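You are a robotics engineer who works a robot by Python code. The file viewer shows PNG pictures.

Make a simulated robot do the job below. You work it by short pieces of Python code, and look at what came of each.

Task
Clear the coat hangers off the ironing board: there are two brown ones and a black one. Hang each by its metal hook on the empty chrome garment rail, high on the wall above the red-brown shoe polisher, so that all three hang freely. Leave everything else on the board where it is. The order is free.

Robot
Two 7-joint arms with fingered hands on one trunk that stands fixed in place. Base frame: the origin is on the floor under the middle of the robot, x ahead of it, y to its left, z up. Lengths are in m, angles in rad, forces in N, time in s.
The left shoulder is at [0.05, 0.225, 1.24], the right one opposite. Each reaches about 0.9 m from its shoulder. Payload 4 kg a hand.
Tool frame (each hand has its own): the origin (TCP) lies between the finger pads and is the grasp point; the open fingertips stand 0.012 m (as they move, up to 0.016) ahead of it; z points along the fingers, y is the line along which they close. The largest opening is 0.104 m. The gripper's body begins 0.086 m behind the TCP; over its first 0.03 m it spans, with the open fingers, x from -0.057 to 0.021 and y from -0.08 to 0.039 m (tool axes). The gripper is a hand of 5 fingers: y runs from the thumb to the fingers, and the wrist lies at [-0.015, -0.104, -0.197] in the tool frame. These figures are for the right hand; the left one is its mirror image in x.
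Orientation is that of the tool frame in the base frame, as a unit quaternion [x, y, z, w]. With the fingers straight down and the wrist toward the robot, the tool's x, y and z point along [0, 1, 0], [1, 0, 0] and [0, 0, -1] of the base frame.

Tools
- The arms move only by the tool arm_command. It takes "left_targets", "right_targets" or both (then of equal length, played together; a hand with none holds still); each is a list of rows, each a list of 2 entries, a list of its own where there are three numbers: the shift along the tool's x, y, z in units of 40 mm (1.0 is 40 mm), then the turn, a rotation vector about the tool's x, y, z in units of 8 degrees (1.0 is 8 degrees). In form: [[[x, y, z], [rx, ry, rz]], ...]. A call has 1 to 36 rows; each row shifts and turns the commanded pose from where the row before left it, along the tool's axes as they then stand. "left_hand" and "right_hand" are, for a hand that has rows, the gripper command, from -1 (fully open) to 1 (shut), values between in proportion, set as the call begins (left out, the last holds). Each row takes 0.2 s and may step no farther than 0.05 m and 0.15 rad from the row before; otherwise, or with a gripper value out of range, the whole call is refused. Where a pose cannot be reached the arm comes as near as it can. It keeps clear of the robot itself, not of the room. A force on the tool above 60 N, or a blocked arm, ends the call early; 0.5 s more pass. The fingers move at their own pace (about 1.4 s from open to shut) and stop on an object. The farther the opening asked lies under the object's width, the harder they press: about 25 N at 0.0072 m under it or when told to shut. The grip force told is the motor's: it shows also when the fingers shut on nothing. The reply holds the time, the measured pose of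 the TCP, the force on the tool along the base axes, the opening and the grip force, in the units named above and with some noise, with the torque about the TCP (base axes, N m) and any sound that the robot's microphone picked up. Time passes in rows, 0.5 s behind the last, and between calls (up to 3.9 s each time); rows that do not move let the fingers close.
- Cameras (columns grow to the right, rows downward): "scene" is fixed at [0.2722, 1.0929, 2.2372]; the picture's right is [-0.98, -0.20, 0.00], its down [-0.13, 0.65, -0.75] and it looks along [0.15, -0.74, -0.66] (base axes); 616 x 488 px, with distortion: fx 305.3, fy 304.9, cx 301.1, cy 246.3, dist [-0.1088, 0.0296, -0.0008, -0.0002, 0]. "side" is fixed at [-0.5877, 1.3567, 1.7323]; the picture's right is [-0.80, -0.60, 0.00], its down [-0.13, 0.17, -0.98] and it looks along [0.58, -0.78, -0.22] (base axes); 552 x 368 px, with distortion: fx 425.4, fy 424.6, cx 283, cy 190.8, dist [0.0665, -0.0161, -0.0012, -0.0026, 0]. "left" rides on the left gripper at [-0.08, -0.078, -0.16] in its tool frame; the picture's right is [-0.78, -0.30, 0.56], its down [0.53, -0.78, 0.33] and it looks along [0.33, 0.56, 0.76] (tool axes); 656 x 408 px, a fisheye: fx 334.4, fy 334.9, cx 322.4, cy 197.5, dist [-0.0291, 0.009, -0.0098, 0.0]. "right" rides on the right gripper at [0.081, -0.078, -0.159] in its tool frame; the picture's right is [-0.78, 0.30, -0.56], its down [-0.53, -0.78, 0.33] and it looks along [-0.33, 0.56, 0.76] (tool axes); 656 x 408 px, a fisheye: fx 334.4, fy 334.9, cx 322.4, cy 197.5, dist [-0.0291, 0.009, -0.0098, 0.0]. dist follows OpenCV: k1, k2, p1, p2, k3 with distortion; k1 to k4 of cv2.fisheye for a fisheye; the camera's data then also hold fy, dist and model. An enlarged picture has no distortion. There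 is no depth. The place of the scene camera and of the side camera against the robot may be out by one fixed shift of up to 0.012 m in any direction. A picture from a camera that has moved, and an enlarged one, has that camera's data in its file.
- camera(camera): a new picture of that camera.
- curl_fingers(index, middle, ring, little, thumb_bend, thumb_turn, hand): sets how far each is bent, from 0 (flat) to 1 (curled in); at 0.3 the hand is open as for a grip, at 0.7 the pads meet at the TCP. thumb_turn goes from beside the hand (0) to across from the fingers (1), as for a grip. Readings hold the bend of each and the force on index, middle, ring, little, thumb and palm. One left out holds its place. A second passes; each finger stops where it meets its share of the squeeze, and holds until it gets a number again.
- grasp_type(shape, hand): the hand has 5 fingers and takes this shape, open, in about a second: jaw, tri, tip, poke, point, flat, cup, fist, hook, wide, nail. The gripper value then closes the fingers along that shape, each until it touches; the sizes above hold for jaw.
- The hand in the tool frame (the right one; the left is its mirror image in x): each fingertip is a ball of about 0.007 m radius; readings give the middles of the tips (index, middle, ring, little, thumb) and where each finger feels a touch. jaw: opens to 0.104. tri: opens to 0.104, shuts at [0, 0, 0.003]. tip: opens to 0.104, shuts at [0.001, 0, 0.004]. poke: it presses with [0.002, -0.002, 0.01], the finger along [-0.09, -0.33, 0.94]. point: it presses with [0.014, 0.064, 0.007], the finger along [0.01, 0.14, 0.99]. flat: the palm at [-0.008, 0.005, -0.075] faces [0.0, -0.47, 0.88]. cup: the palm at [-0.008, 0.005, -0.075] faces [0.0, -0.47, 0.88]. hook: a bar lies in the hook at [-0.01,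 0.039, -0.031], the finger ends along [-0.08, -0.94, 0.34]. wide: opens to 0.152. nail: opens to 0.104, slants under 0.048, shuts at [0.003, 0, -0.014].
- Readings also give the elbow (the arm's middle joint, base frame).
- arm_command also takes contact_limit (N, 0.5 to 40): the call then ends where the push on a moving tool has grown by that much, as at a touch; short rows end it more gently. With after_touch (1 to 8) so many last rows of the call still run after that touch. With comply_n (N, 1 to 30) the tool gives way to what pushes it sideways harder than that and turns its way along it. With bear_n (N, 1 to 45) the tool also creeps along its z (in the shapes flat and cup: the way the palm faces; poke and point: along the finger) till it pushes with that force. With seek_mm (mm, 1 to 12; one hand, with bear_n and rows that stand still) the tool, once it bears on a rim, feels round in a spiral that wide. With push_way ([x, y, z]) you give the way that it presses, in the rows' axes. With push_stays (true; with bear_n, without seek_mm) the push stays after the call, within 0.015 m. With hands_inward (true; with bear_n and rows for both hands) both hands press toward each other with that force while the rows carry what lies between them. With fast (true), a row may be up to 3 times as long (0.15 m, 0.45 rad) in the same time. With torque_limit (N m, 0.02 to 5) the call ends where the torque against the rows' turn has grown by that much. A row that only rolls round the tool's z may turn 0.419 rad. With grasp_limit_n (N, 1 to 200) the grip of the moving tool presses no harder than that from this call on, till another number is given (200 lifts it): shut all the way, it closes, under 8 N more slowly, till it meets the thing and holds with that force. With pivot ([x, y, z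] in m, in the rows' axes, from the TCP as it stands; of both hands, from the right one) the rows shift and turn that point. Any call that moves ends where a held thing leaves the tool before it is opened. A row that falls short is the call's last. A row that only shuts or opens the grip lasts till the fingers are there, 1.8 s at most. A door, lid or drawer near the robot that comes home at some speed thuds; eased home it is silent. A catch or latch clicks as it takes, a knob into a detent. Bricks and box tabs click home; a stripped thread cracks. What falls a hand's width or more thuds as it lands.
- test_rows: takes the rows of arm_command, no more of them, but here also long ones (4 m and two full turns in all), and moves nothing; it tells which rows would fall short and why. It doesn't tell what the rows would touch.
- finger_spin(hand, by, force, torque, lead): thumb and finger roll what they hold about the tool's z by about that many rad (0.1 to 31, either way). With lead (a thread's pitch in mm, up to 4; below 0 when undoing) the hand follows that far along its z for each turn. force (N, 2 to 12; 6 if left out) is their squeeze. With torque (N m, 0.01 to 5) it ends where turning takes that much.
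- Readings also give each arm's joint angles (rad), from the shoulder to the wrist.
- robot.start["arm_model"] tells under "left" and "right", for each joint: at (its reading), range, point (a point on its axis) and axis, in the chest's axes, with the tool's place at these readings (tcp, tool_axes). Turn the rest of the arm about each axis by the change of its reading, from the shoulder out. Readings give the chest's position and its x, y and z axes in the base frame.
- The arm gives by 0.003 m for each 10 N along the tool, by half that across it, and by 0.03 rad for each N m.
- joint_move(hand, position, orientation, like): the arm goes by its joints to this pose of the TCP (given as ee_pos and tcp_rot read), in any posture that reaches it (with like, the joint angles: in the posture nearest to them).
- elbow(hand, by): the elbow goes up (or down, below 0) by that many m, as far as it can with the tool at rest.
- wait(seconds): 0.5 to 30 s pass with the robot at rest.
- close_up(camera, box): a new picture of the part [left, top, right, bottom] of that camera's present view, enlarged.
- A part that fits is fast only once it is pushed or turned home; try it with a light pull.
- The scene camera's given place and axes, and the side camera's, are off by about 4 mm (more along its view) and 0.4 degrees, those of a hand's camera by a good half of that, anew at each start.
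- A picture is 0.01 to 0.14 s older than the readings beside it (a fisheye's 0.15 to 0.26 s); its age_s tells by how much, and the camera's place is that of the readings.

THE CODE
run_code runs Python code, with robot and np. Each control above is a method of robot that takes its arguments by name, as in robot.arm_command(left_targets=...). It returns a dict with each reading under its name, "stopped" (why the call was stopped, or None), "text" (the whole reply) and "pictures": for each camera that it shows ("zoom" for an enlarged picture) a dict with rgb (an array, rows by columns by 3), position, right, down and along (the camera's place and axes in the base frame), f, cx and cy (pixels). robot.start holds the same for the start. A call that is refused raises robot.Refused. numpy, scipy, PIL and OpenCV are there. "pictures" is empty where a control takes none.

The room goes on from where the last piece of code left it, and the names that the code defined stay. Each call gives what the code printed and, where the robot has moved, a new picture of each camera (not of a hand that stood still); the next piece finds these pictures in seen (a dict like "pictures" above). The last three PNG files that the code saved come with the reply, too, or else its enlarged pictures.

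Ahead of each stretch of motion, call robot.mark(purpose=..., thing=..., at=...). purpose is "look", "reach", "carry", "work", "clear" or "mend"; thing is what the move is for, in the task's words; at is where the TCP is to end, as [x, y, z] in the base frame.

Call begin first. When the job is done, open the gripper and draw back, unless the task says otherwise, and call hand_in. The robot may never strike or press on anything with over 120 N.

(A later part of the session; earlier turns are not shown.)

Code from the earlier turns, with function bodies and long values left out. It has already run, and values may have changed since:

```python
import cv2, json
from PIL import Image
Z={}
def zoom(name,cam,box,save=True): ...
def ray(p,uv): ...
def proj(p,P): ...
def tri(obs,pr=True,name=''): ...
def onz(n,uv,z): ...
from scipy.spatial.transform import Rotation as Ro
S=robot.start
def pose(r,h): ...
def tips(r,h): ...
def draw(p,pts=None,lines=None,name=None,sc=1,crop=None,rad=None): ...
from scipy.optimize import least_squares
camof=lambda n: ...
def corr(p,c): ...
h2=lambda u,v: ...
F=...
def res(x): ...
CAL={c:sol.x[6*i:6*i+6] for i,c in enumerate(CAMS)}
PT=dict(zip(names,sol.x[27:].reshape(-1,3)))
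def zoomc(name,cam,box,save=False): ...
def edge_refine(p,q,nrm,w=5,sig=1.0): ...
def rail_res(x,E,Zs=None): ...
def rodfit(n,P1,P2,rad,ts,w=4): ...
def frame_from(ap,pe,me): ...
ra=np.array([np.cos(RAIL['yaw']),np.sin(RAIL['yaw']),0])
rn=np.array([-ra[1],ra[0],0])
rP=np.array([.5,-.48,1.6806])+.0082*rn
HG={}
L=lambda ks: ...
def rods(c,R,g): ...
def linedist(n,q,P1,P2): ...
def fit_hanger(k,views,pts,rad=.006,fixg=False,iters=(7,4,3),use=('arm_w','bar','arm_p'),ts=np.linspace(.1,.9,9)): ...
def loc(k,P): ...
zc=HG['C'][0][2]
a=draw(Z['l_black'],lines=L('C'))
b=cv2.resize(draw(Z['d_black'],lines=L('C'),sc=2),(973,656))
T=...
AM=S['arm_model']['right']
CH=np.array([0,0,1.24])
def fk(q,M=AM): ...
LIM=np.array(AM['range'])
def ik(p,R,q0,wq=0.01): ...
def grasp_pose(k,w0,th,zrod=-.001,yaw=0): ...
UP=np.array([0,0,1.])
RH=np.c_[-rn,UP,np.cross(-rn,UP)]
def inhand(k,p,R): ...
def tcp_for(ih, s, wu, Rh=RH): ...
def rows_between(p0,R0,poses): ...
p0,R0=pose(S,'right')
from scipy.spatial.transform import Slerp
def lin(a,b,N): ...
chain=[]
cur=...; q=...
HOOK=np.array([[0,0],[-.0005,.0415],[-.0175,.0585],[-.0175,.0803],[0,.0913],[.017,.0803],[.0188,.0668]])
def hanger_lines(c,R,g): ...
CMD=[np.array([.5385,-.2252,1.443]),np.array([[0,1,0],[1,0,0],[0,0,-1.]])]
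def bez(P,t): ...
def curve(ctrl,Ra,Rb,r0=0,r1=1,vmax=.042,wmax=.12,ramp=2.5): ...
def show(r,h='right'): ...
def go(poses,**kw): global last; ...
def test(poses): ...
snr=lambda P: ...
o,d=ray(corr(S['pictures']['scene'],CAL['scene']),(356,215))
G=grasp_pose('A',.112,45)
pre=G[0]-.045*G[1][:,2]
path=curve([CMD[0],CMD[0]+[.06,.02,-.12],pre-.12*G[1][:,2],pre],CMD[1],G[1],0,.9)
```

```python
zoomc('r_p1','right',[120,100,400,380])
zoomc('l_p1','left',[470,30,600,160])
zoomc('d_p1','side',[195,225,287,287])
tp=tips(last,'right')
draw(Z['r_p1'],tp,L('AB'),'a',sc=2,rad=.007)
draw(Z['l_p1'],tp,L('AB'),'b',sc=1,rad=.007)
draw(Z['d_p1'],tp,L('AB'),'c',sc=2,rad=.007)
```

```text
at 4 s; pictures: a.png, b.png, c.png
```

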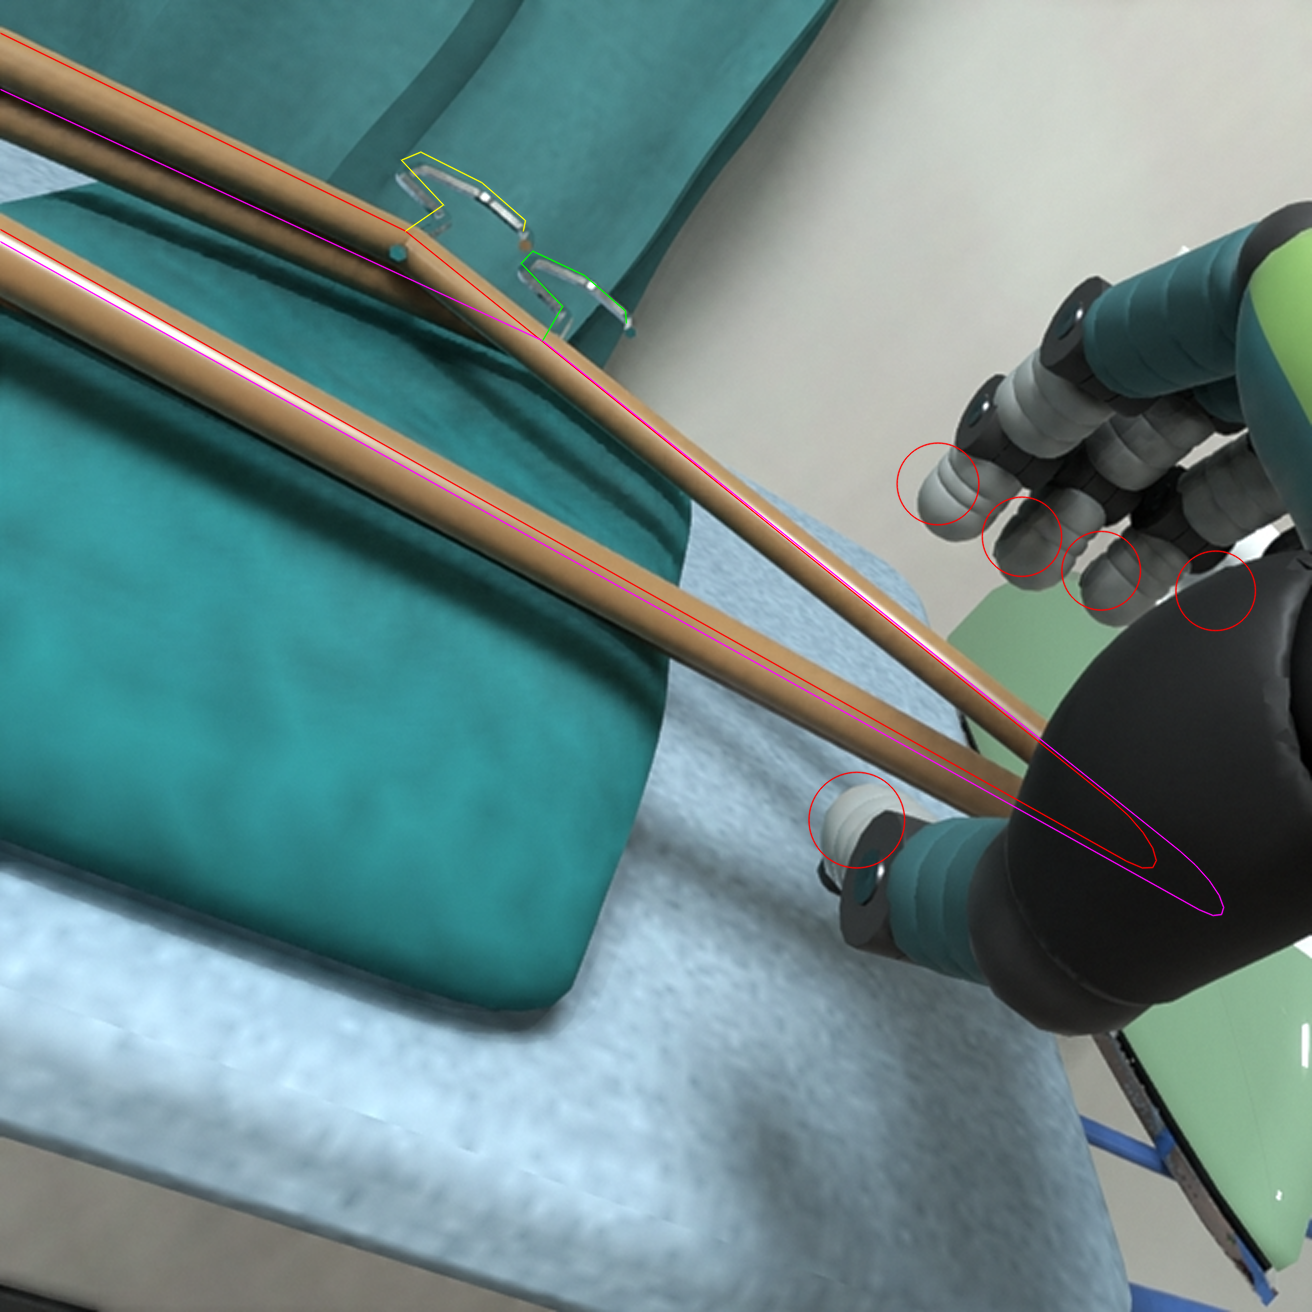

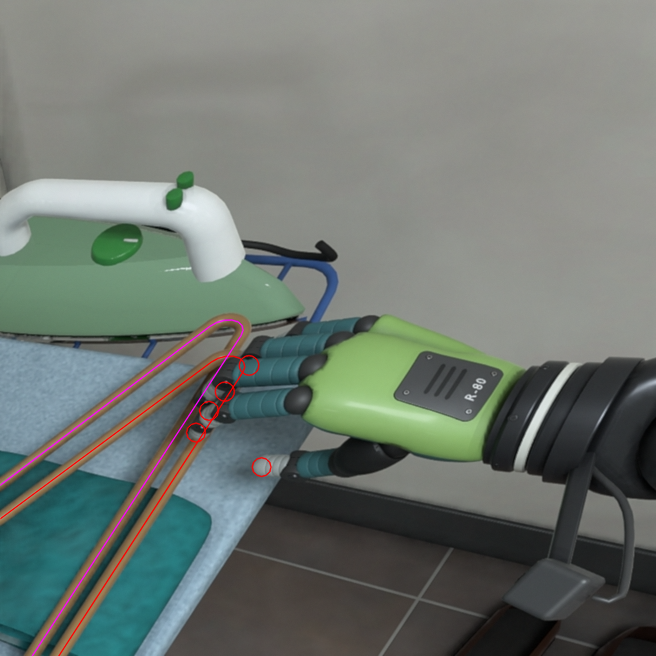

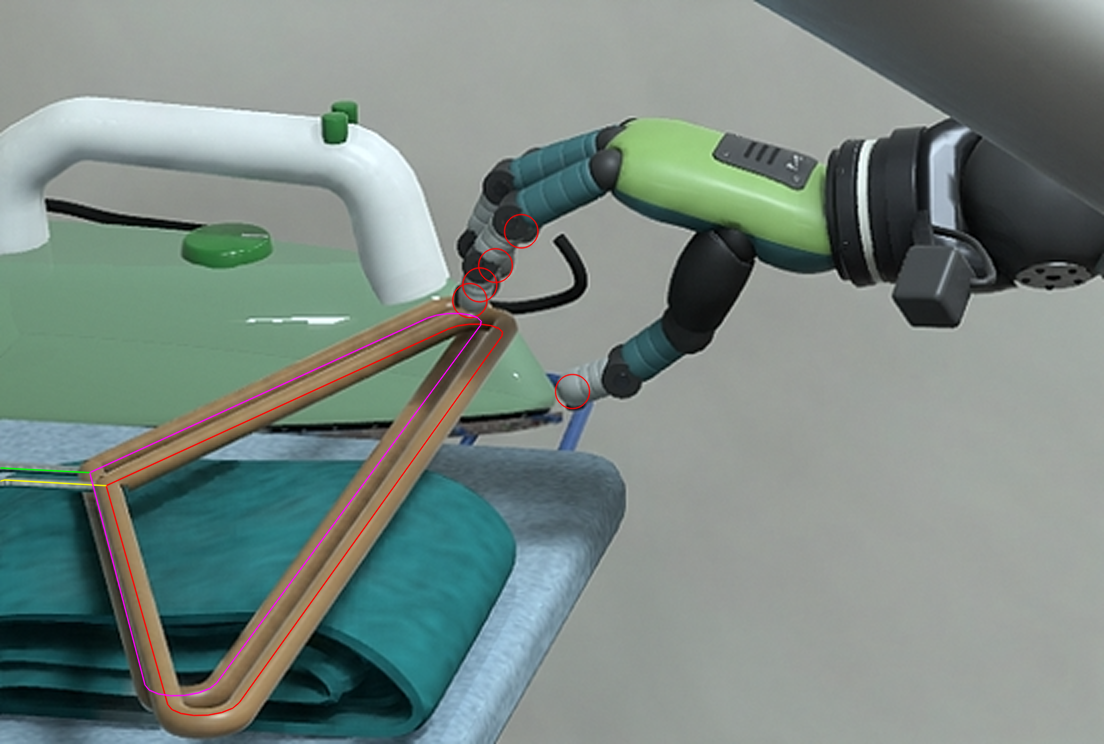

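```python
G=grasp_pose('A',.112,45,zrod=.001); G=(G[0]+[0,0,.0003],G[1])
robot.mark(purpose='reach',thing='top brown coat hanger',at=G[0].tolist())
r=go(curve([CMD[0],G[0]],CMD[1],G[1],vmax=.015,ramp=1.5),contact_limit=4)
if not r['stopped']:
    r=go([tuple(CMD)],right_hand=1)
zoomc('r_g1','right',[120,100,400,380]); zoomc('d_g1','side',[175,225,267,287])
tp=tips(last,'right')
draw(Z['r_g1'],tp,L('AB'),'a',sc=2,rad=.007)
draw(Z['d_g1'],tp,L('AB'),'c',sc=2,rad=.007)
```

```text
ee_pos [0.8035, -0.0876, 0.9516]
force [-0.4, -1.0, 0.5]
ft_torque [-0.03, -0.03, 0.01]
finger_gap 0.0429
grasp_force 0.1
finger forces [0.1, 0.1, 0.1, 0.0, 1.3, 0.0]
fingertips [[0.0072, 0.0279, 0.004], [-0.0115, 0.0284, 0.0042], [-0.0264, 0.0287, -0.0003], [-0.0427, 0.0306, -0.0123], [-0.001, -0.0292, 0.0028]]
joint angles [1.002, 0.407, -1.133, 0.997, 0.154, -0.002, 0.895]
elbow [0.3297, -0.3462, 1.0712]
t 6.4 stopped None err to cmd [-2.1913 -0.577  -0.0345] [-0.1235 -0.2062  0.0745]
>> right_touch: [-, -, -, -, [0.0031, -0.0324, 0.0107]]
>> right joints allow a turn about the tool's z of: [2.618, -1.047]
ee_pos [0.8037, -0.085, 0.9528]
force [0.0, 0.3, 0.1]
ft_torque [-0.07, -0.04, -0.01]
finger_gap 0.0037
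grasp_force 25.2
finger forces [7.2, 4.8, 2.2, 0.0, 13.8, 0.1]
fingertips [[0.0063, 0.0084, 0.004], [-0.0106, 0.0092, 0.0029], [-0.0281, 0.0088, -0.0004], [-0.0433, 0.005, -0.0119], [0.0, -0.0116, 0.0036]]
joint angles [1.0, 0.407, -1.131, 0.997, 0.152, -0.003, 0.895]
elbow [0.3297, -0.3462, 1.0712]
t 8.3 stopped None err to cmd [-1.9913  2.023   1.1655] [-0.0695 -0.1153  0.1129]
>> right_touch: [[0.0065, 0.0041, 0.0036], [-0.0106, 0.0039, 0.0024], [-0.0279, 0.0036, 0.001], -, [-0.0002, -0.0069, 0.0029]]
>> right joints allow a turn about the tool's z of: [2.618, -1.047]
at 8 s; pictures: scene, right, side, a.png, c.png
```

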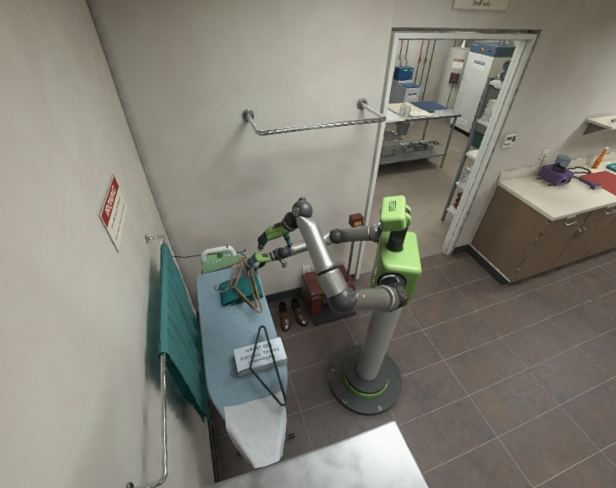

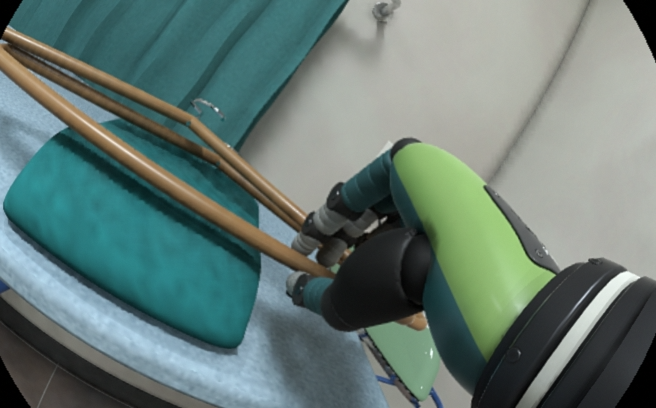

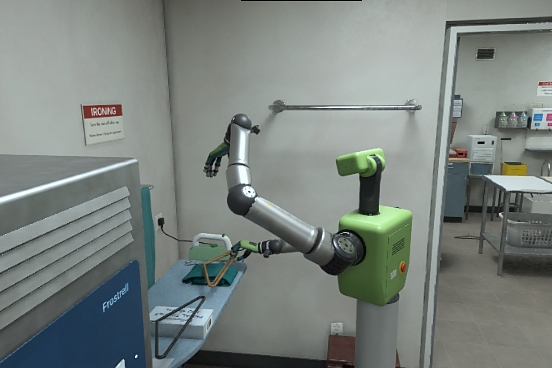

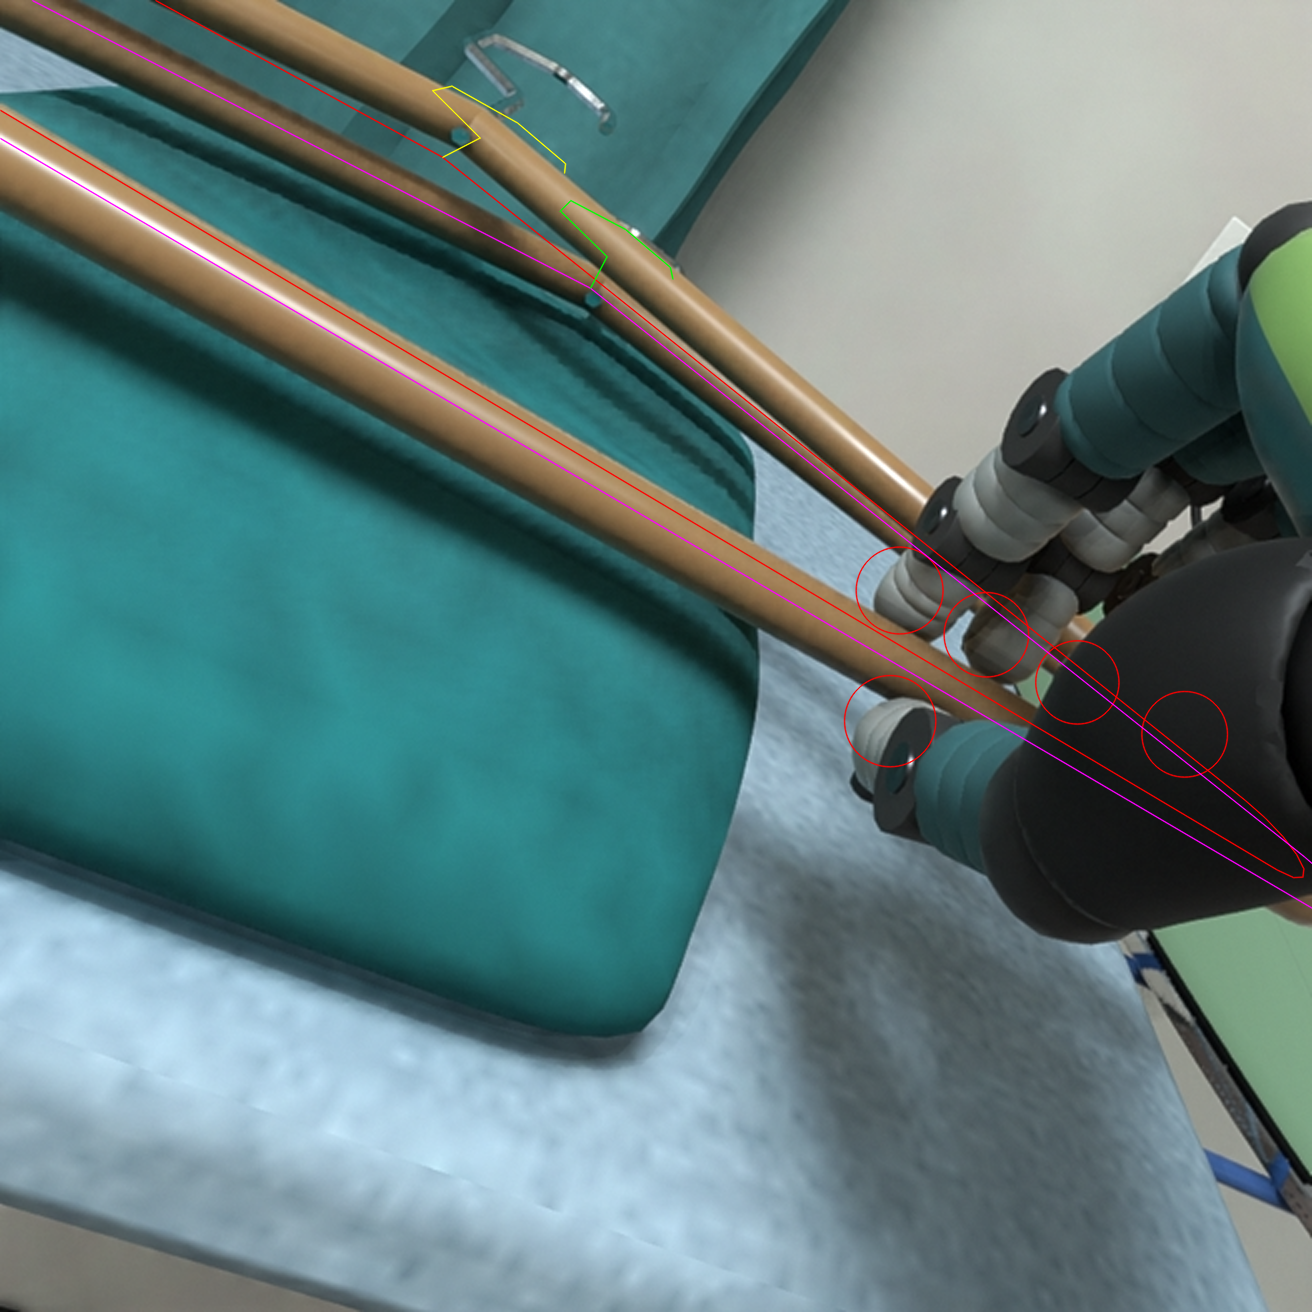

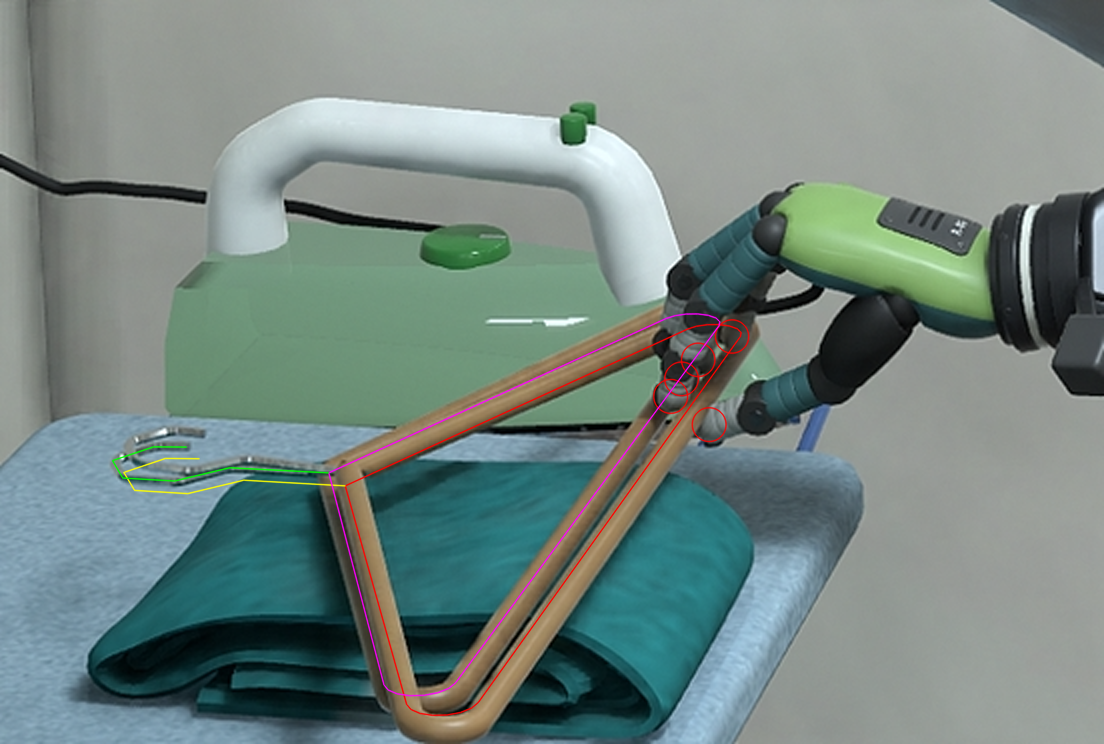

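```python
ihA=inhand('A',*pose(last,'right'))
Hh=tcp_for(ihA,.10,(.06,.15))
robot.mark(purpose='carry',thing='top brown coat hanger',at=Hh[0].tolist())
r=go(curve([CMD[0],CMD[0]+[0,0,.04],CMD[0]+[0,0,.09]-.02*ra],CMD[1],CMD[1],vmax=.025,ramp=2))
def held(ih,r=None):
    p,R=pose(r or last,'right'); return p+R@ih[0],R@ih[1],[.191,.1123,.013]
zoomc('r_g2','right',[0,20,400,380]); zoomc('d_g2','side',[175,210,267,272]); zoomc('l_g2','left',[420,40,620,260])
ln=list(hanger_lines(*held(ihA)))+L('B')
draw(Z['r_g2'],None,ln,'a',sc=1.5)
draw(Z['d_g2'],None,ln,'c',sc=2)
draw(Z['l_g2'],None,ln,'b',sc=1.5)
```

```text
ee_pos [0.7877, -0.0954, 1.0416]
force [-0.1, -0.6, -1.7]
ft_torque [-0.08, 0.05, 0.04]
finger_gap 0.003
grasp_force 25.0
finger forces [14.3, 8.1, 1.7, 0.1, 24.3, 0.0]
fingertips [[0.0049, 0.0097, 0.0037], [-0.012, 0.0076, 0.0034], [-0.0284, 0.0066, -0.0014], [-0.0431, 0.0038, -0.012], [0.0014, -0.0098, 0.0034]]
joint angles [1.161, 0.562, -1.262, 1.255, 0.288, -0.171, 0.953]
elbow [0.3334, -0.3964, 1.1221]
t 9.9 stopped None err to cmd [-0.4989  1.3192 -0.0345] [-0.1386 -0.023   0.0002]
>> right_touch: [[0.0048, 0.0061, 0.0043], [-0.0112, 0.0032, 0.0027], [-0.0264, 0.0023, -0.0015], -, [0.0004, -0.0065, 0.0019]]
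>> right joints allow a turn about the tool's z of: [3.142, -1.571]
at 10 s; pictures: scene, right, side, a.png, c.png, b.png
```

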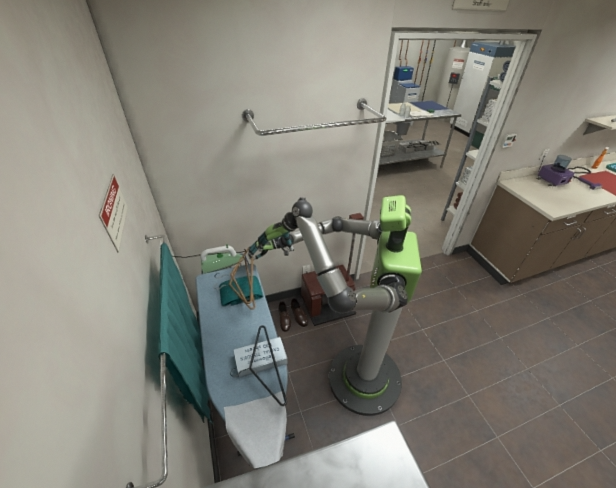

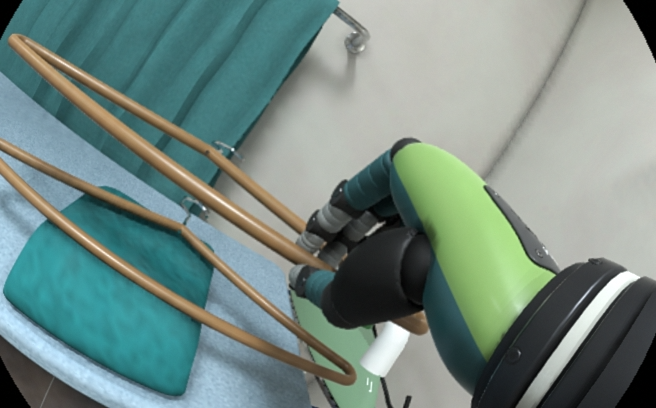

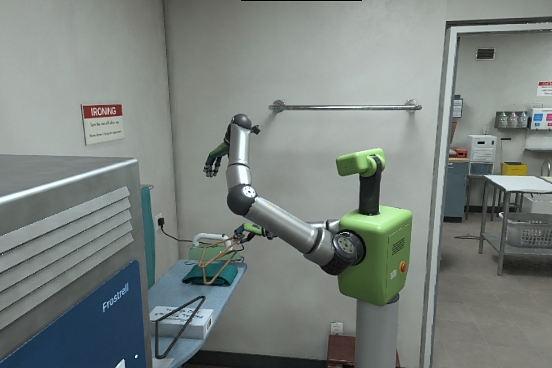

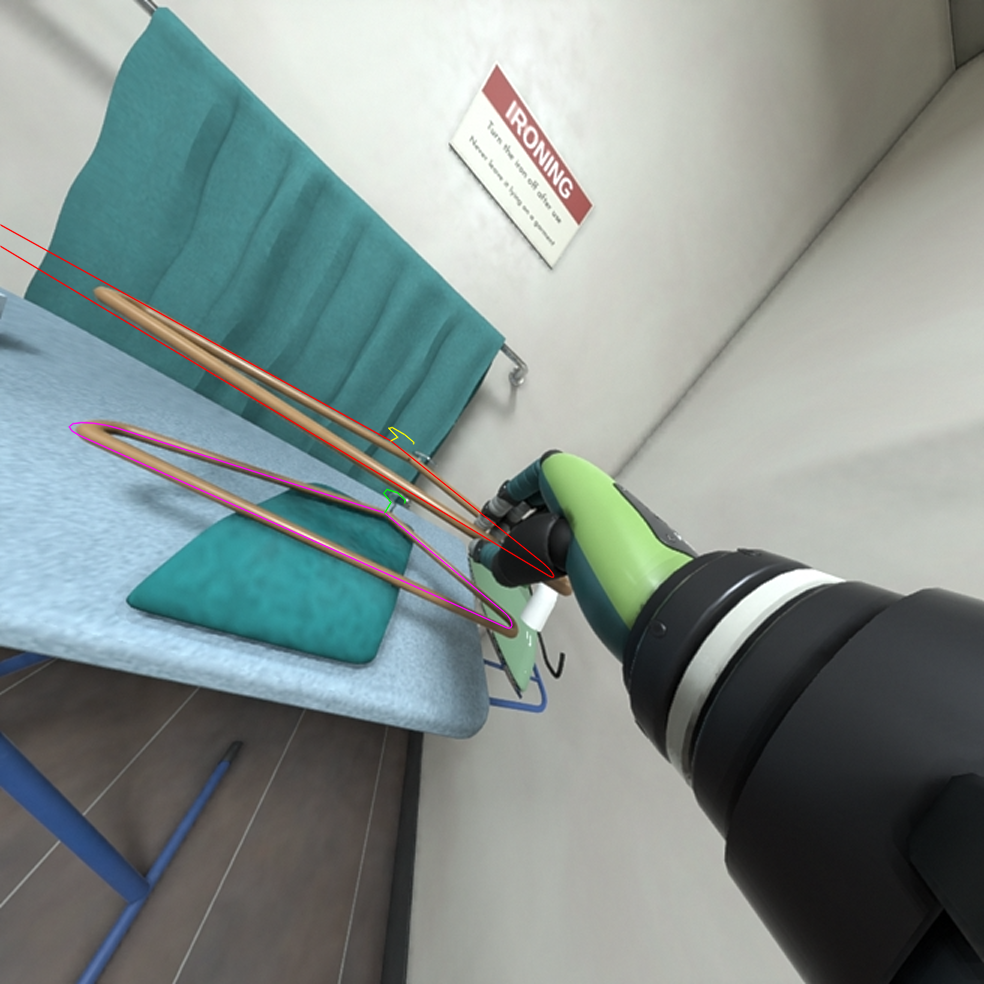

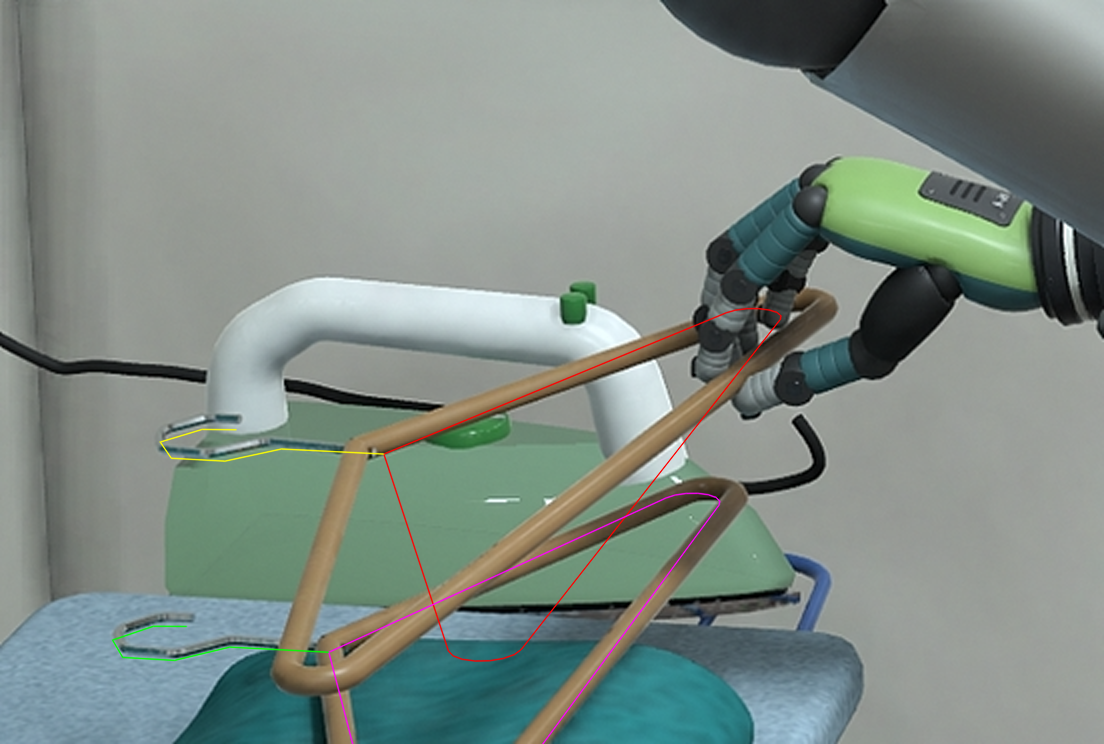

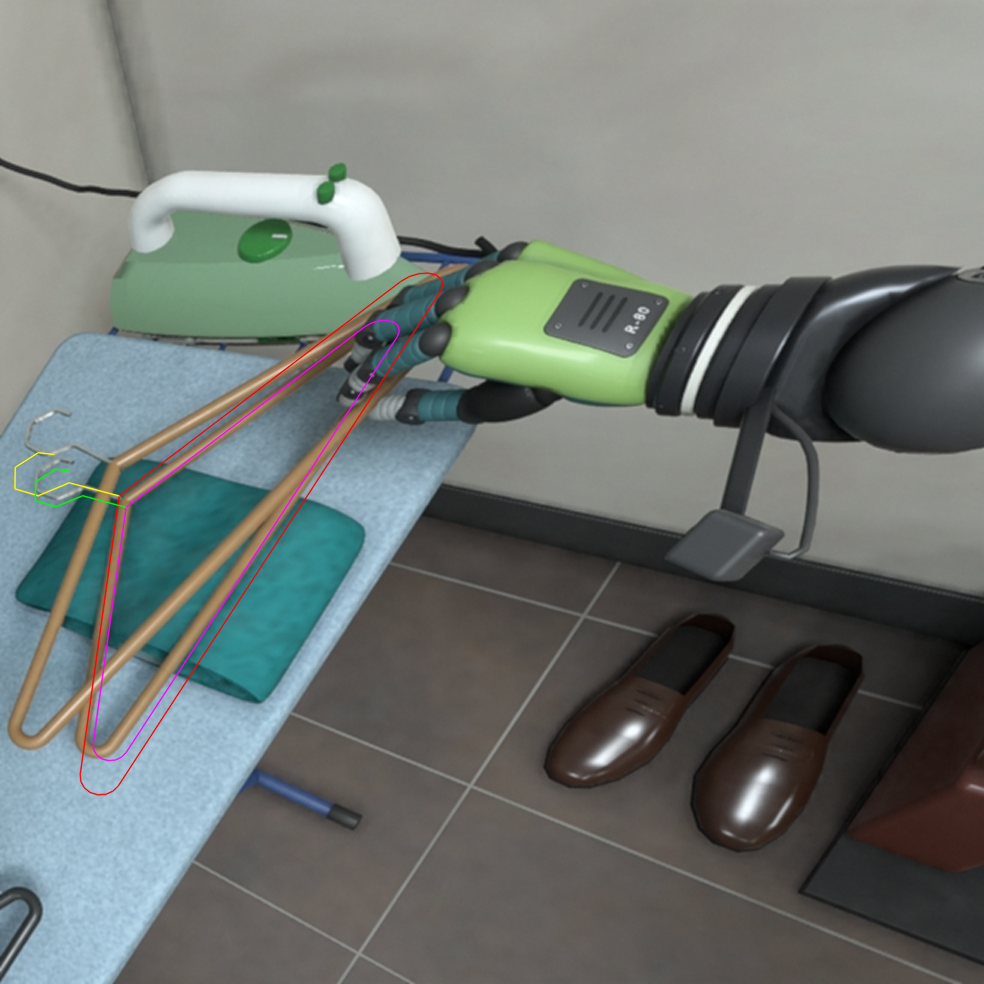

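```python
GG=[.191,.1123,.013]
def hp(i):
    if i=='p': return np.array([-.2035,.0145,0])
    if i=='m': return np.array([.2035,.0145,0])
    return np.r_[HOOK[i]+[0,GG[1]],0]
def fit_pts(c,R,pts,prior=None):
    def f(x):
        c2=c+x[:3];R2=R@Ro.from_rotvec(x[3:]).as_matrix();r=[]
        for n,uv,i in pts:
            o,d=ray(Z[n],uv);v=c2+R2@hp(i)-o;r+=list((v-d*(v@d))*(400 if i in('p','m') else 1000))
        if prior is not None: r+=list(prior(c2,R2))
        return np.array(r)
    s=least_squares(f,np.zeros(6),x_scale=.01); print('pt rms',np.sqrt(np.mean(s.fun**2)).round(2))
    return c+s.x[:3],R@Ro.from_rotvec(s.x[3:]).as_matrix()
sc=lambda u,v,k:((u+.5)/k-.5,(v+.5)/k-.5)
def report(c,R,ih0=None):
    p,Rt=pose(last,'right'); ih=(Rt.T@(c-p),Rt.T@R)
    print('bar middle snr',snr(c),'\naxes in (s,n,z):',(R.T@np.c_[ra,rn,UP]).round(3).tolist(),'\ntcp in hanger',(p-c)@R)
    if ih0 is not None: print('turned in hand (tool axes, deg)',np.degrees(Ro.from_matrix(ih[1]@ih0[1].T).as_rotvec()))
    return ih
c,R,_=held(ihA)
pts=[('l_g2',sc(112,468,1.5),0),('l_g2',sc(26,742,1.5),'p'),('l_g2',sc(70,414,1.5),6),('d_g2',sc(358,446,2),0),('d_g2',sc(310,682,2),'p'),('d_g2',sc(815,300,2),'m'),('d_g2',sc(238,418,2),6),('r_g2',sc(103,292,1.5),'p'),('r_g2',sc(398,446,1.5),0)]
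c,R=fit_pts(c,R,pts); ihA1=report(c,R,ihA)
r1=robot.camera(camera='right'); print(r1['text'][:300])
a=seen['right']['rgb'].astype(int);b=r1['pictures']['right']['rgb'].astype(int)
Image.fromarray(np.hstack([a[:200,:330],b[:200,:330]]).astype(np.uint8)).resize((1320,400)).save('a.png')
```

```text
pt rms 2.42
bar middle snr [[0.458  0.3061 1.0395]] 
axes in (s,n,z): [[-0.225, -0.973, 0.048], [0.974, -0.226, -0.014], [0.025, 0.043, 0.999]] 
tcp in hanger [ 0.1188  0.0071 -0.0035]
turned in hand (tool axes, deg) [  1.2356 -11.5197   6.6659]
taken
at 10 s; pictures: a.png
```

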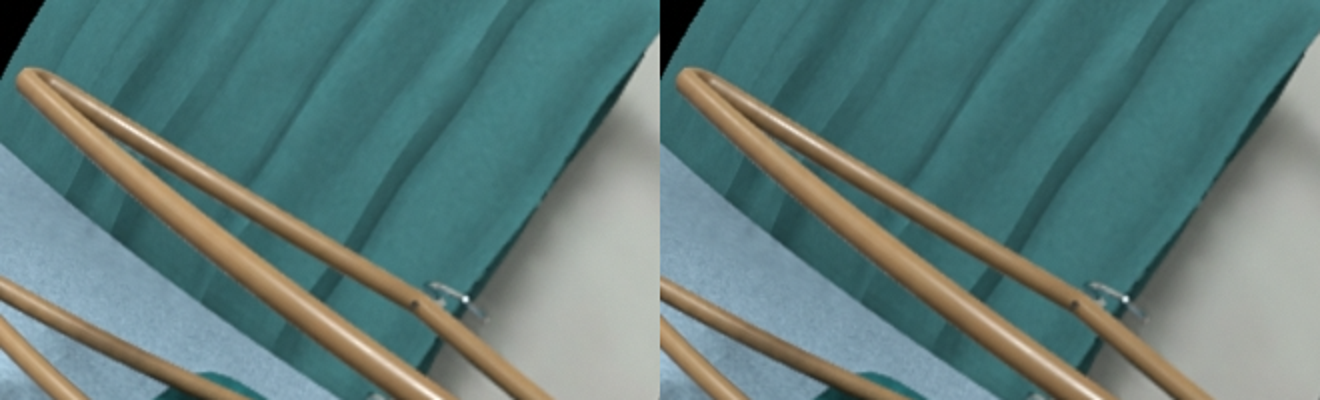

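```python
print({k:r1[k] for k in r1 if k not in('pictures','text')})
zoomc('r_g3','right',[130,90,370,330]); zoomc('d_g3','side',[180,222,262,277]); zoomc('l_g3','left',[410,70,560,240]); zoomc('s_g3','scene',[215,235,290,315])
ln=list(hanger_lines(c,R,GG))+L('B')
draw(Z['r_g3'],tips(last,'right'),ln,'a',sc=1.5,rad=.007)
Image.fromarray(np.hstack([draw(Z['d_g3'],None,ln,sc=2)[:,100:900],draw(Z['s_g3'],None,ln,sc=744/488)[:744,:800]])).save('c.png')
draw(Z['l_g3'],None,ln,'b',sc=1.5)
```

```text
{'stopped': None, 'taken': ''}
at 10 s; pictures: a.png, c.png, b.png
```

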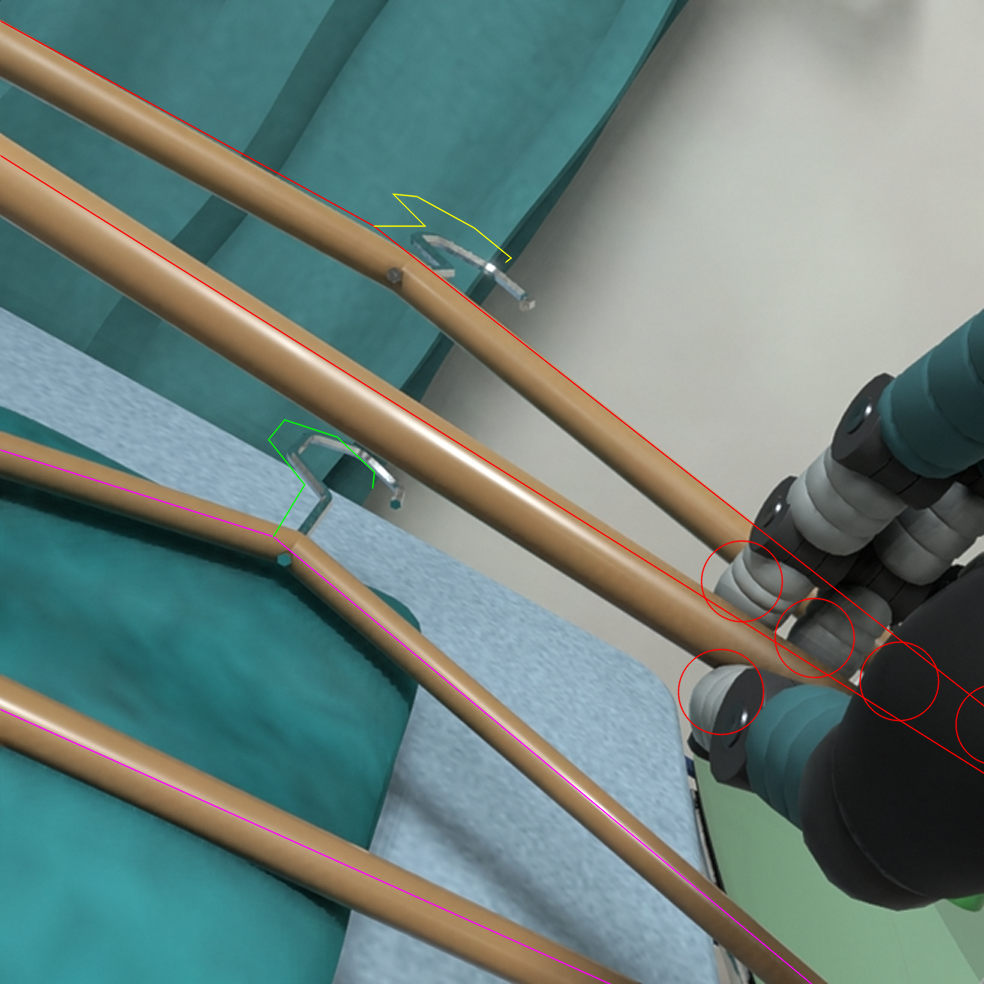

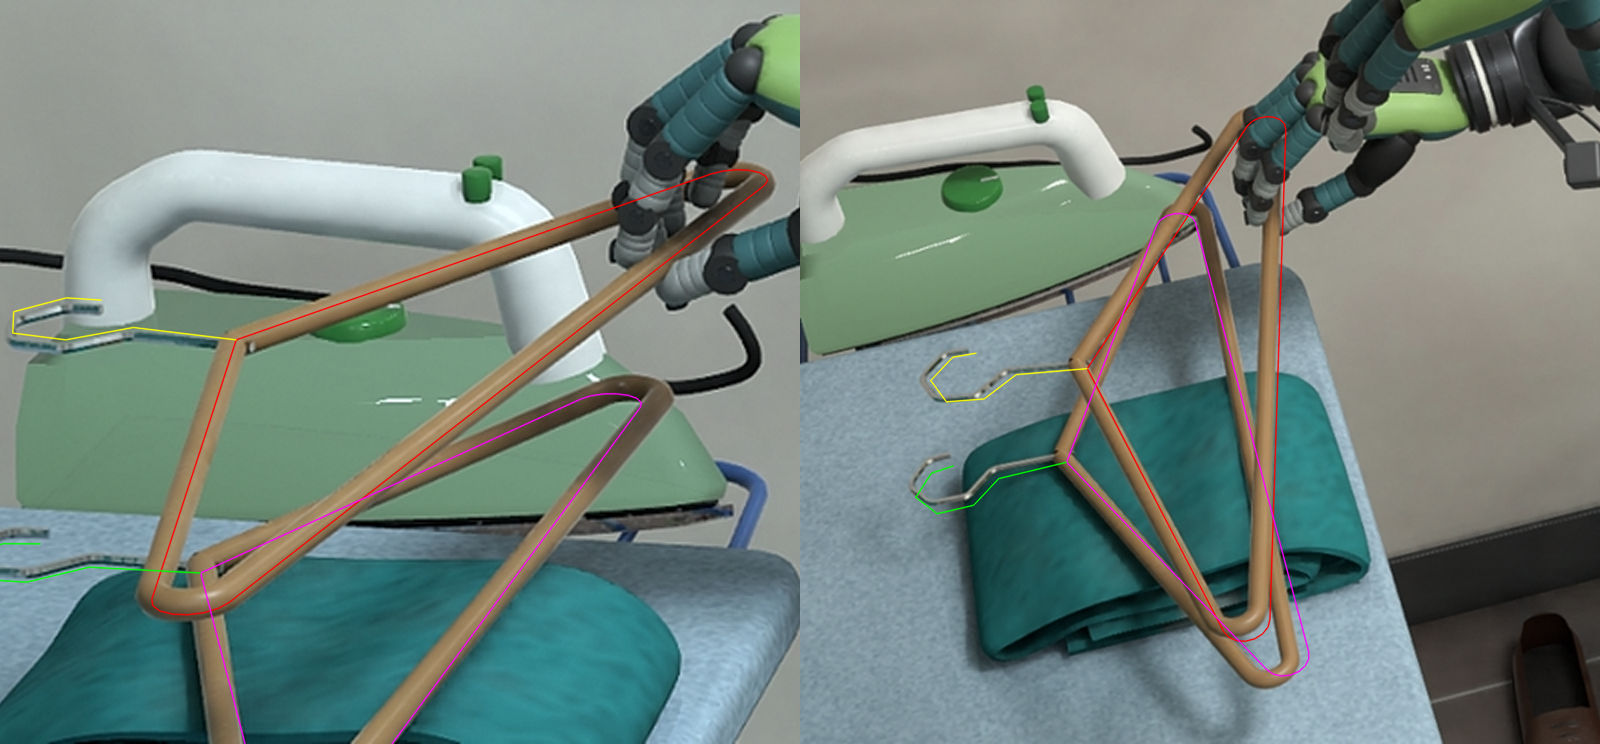

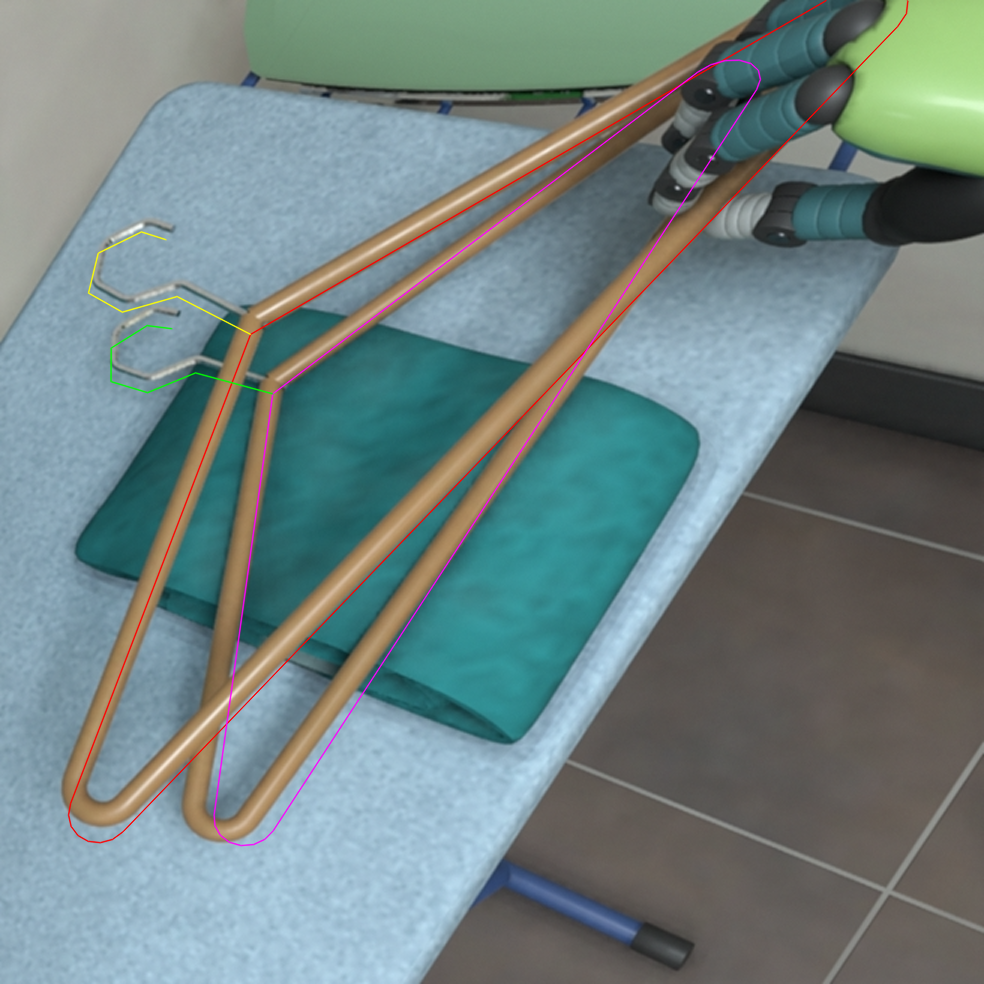

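```python
k5=744/488
pts=[('l_g3',sc(251,322,1.5),0),('l_g3',sc(173,228,1.5),6),('l_g3',sc(180,285,1.5),1),('l_g3',sc(92,812,1.5),'p'),
('r_g3',sc(402,268,1.5),0),('r_g3',sc(528,303,1.5),6),('d_g3',sc(334,343,2),0),('d_g3',sc(200,309,2),6),('d_g3',sc(282,602,2),'p'),
('s_g3',sc(281,365,k5),0),('s_g3',sc(167,352,k5),6),('s_g3',sc(437,629,k5),'p')]
c,R=fit_pts(c,R,pts); ihA2=report(c,R,ihA)
pts=[('l_g3',sc(272,384,1.5),0),('l_g3',sc(178,313,1.5),6),('l_g3',sc(222,830,1.5),'p'),('r_g3',sc(294,546,1.5),0),('r_g3',sc(396,504,1.5),6),
('d_g3',sc(304,565,2),0),('d_g3',sc(744,385,2),'m'),('s_g3',sc(264,456,k5),0),('s_g3',sc(149,457,k5),6),('s_g3',sc(473,680,k5),'p')]
cB,RB=fit_pts(HG['B'][0],HG['B'][1],pts); print(cB-HG['B'][0],RB.T); HG['B'][:2]=[cB,RB]
zoomc('r_g4','right',[130,90,370,330])
draw(Z['r_g4'],tips(last,'right'),list(hanger_lines(c,R,GG))+L('B'),'a',sc=1.5,rad=.007)
```

```text
pt rms 0.84
bar middle snr [[0.4622 0.2941 1.0356]] 
axes in (s,n,z): [[-0.213, -0.976, 0.041], [0.976, -0.215, -0.033], [0.041, 0.033, 0.999]] 
tcp in hanger [ 0.1083 -0.0012  0.0016]
turned in hand (tool axes, deg) [  2.2875 -10.6711   6.5416]
pt rms 0.8
[ 0.0024 -0.0007 -0.0004] [[ 0.4461 -0.8949  0.0096]
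 [ 0.895   0.4461 -0.0018]
 [-0.0027  0.0094  1.    ]]
at 10 s; pictures: a.png
```

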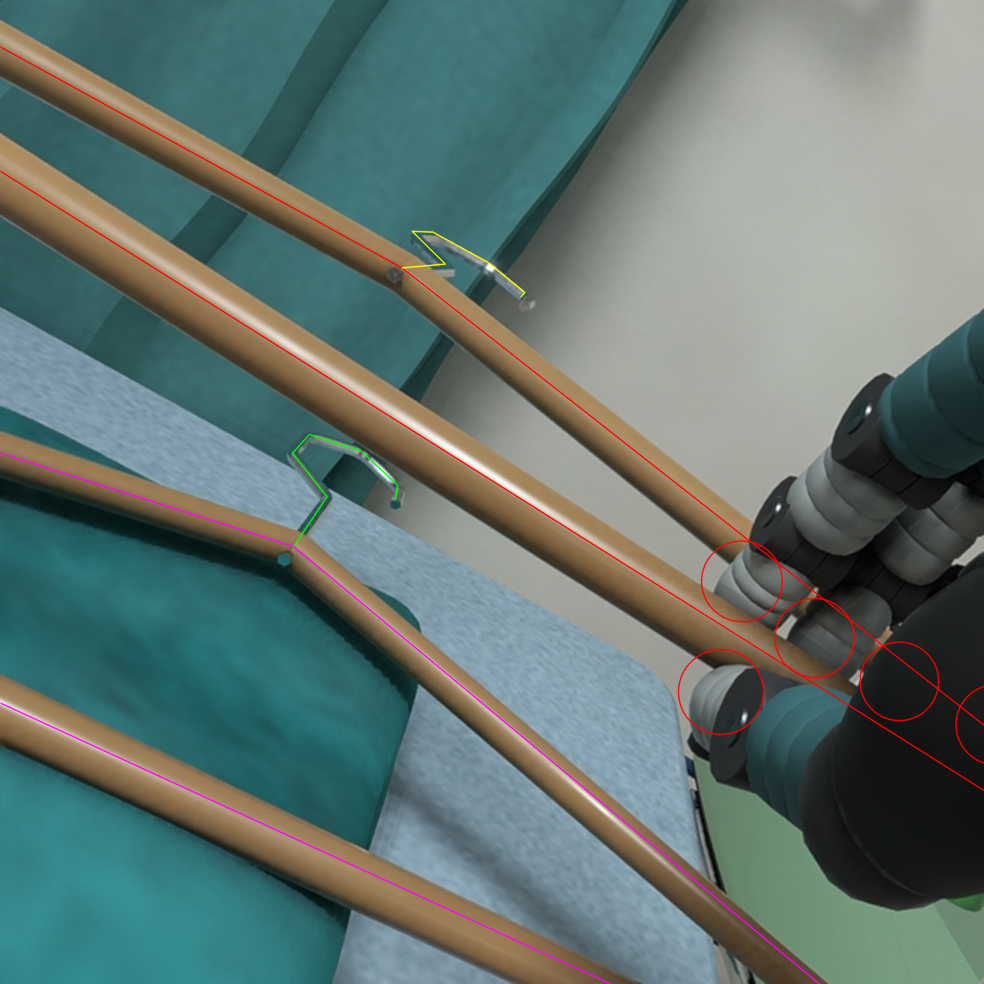

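```python
def hanger_path_report(path,ih):
    for p,R in path[::3]+[path[-1]]:
        b,h=hanger_lines(p+R@ih[0],R@ih[1],GG); P=snr(np.r_[b,h]); 
        print('tcp',snr(p)[0].round(3),'hook',snr(h[4])[0].round(3),'room end',snr(b[13])[0].round(3),'wall end',snr(b[4])[0].round(3))
ihm=(ihA2[0],ihA2[1])
Hh=tcp_for(ihm,.10,(.068,.143))
path=curve([CMD[0],CMD[0]+.10*UP-.10*ra,Hh[0]-.18*UP+.05*rn,Hh[0]],CMD[1],Hh[1],0.02,.92,vmax=.035,wmax=.11,ramp=3)
test(path); hanger_path_report(path,ihm)
robot.mark(purpose='carry',thing='top brown coat hanger',at=Hh[0].tolist())
r=go(path)
```

```text
27 every row is in reach
tcp [0.434 0.187 1.046] hook [0.657 0.249 1.033] room end [0.514 0.489 1.032] wall end [0.427 0.091 1.047]
tcp [0.382 0.175 1.097] hook [0.604 0.24  1.106] room end [0.46  0.478 1.088] wall end [0.376 0.079 1.099]
tcp [0.328 0.152 1.15 ] hook [0.541 0.223 1.208] room end [0.398 0.456 1.152] wall end [0.325 0.055 1.153]
tcp [0.281 0.125 1.2  ] hook [0.471 0.205 1.307] room end [0.34  0.432 1.212] wall end [0.28  0.029 1.205]
tcp [0.238 0.097 1.25 ] hook [0.392 0.185 1.4  ] room end [0.283 0.406 1.268] wall end [0.238 0.001 1.257]
tcp [0.197 0.067 1.303] hook [0.305 0.163 1.484] room end [0.227 0.378 1.323] wall end [ 0.198 -0.029  1.312]
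tcp [0.158 0.035 1.361] hook [0.218 0.138 1.56 ] room end [0.174 0.347 1.38 ] wall end [ 0.16  -0.061  1.372]
tcp [0.122 0.001 1.43 ] hook [0.139 0.108 1.635] room end [0.128 0.313 1.445] wall end [ 0.124 -0.095  1.443]
tcp [ 0.1   -0.034  1.514] hook [0.101 0.075 1.719] room end [0.101 0.279 1.528] wall end [ 0.101 -0.129  1.528]
tcp [ 0.098 -0.04   1.536] hook [0.1   0.068 1.741] room end [0.1   0.272 1.55 ] wall end [ 0.1   -0.136  1.55 ]
ee_pos [0.6026, -0.4592, 1.5344]
force [0.3, 0.2, -0.8]
ft_torque [0.04, -0.08, 0.01]
finger_gap 0.0011
grasp_force 24.9
finger forces [0.1, 0.0, 4.5, 0.0, 6.9, 2.2]
fingertips [[0.0105, -0.0007, 0.0015], [-0.0094, 0.0026, 0.0009], [-0.0274, 0.0074, -0.0006], [-0.0431, 0.0038, -0.012], [0.0014, 0.0072, -0.0039]]
joint angles [1.213, 0.654, -0.127, 0.923, 0.169, 1.101, 1.012]
elbow [0.3197, -0.4359, 1.1632]
t 15.8 stopped None err to cmd [ 0.9475  1.1173 -2.0489] [0.2003 0.0204 0.0584]
>> right_touch: [-, -, [-0.0248, 0.0027, 0.001], -, [-0.0032, -0.0058, -0.0273]]
>> right joints allow a turn about the tool's z of: [4.363, -1.047]
at 16 s; pictures: scene, right, side
```

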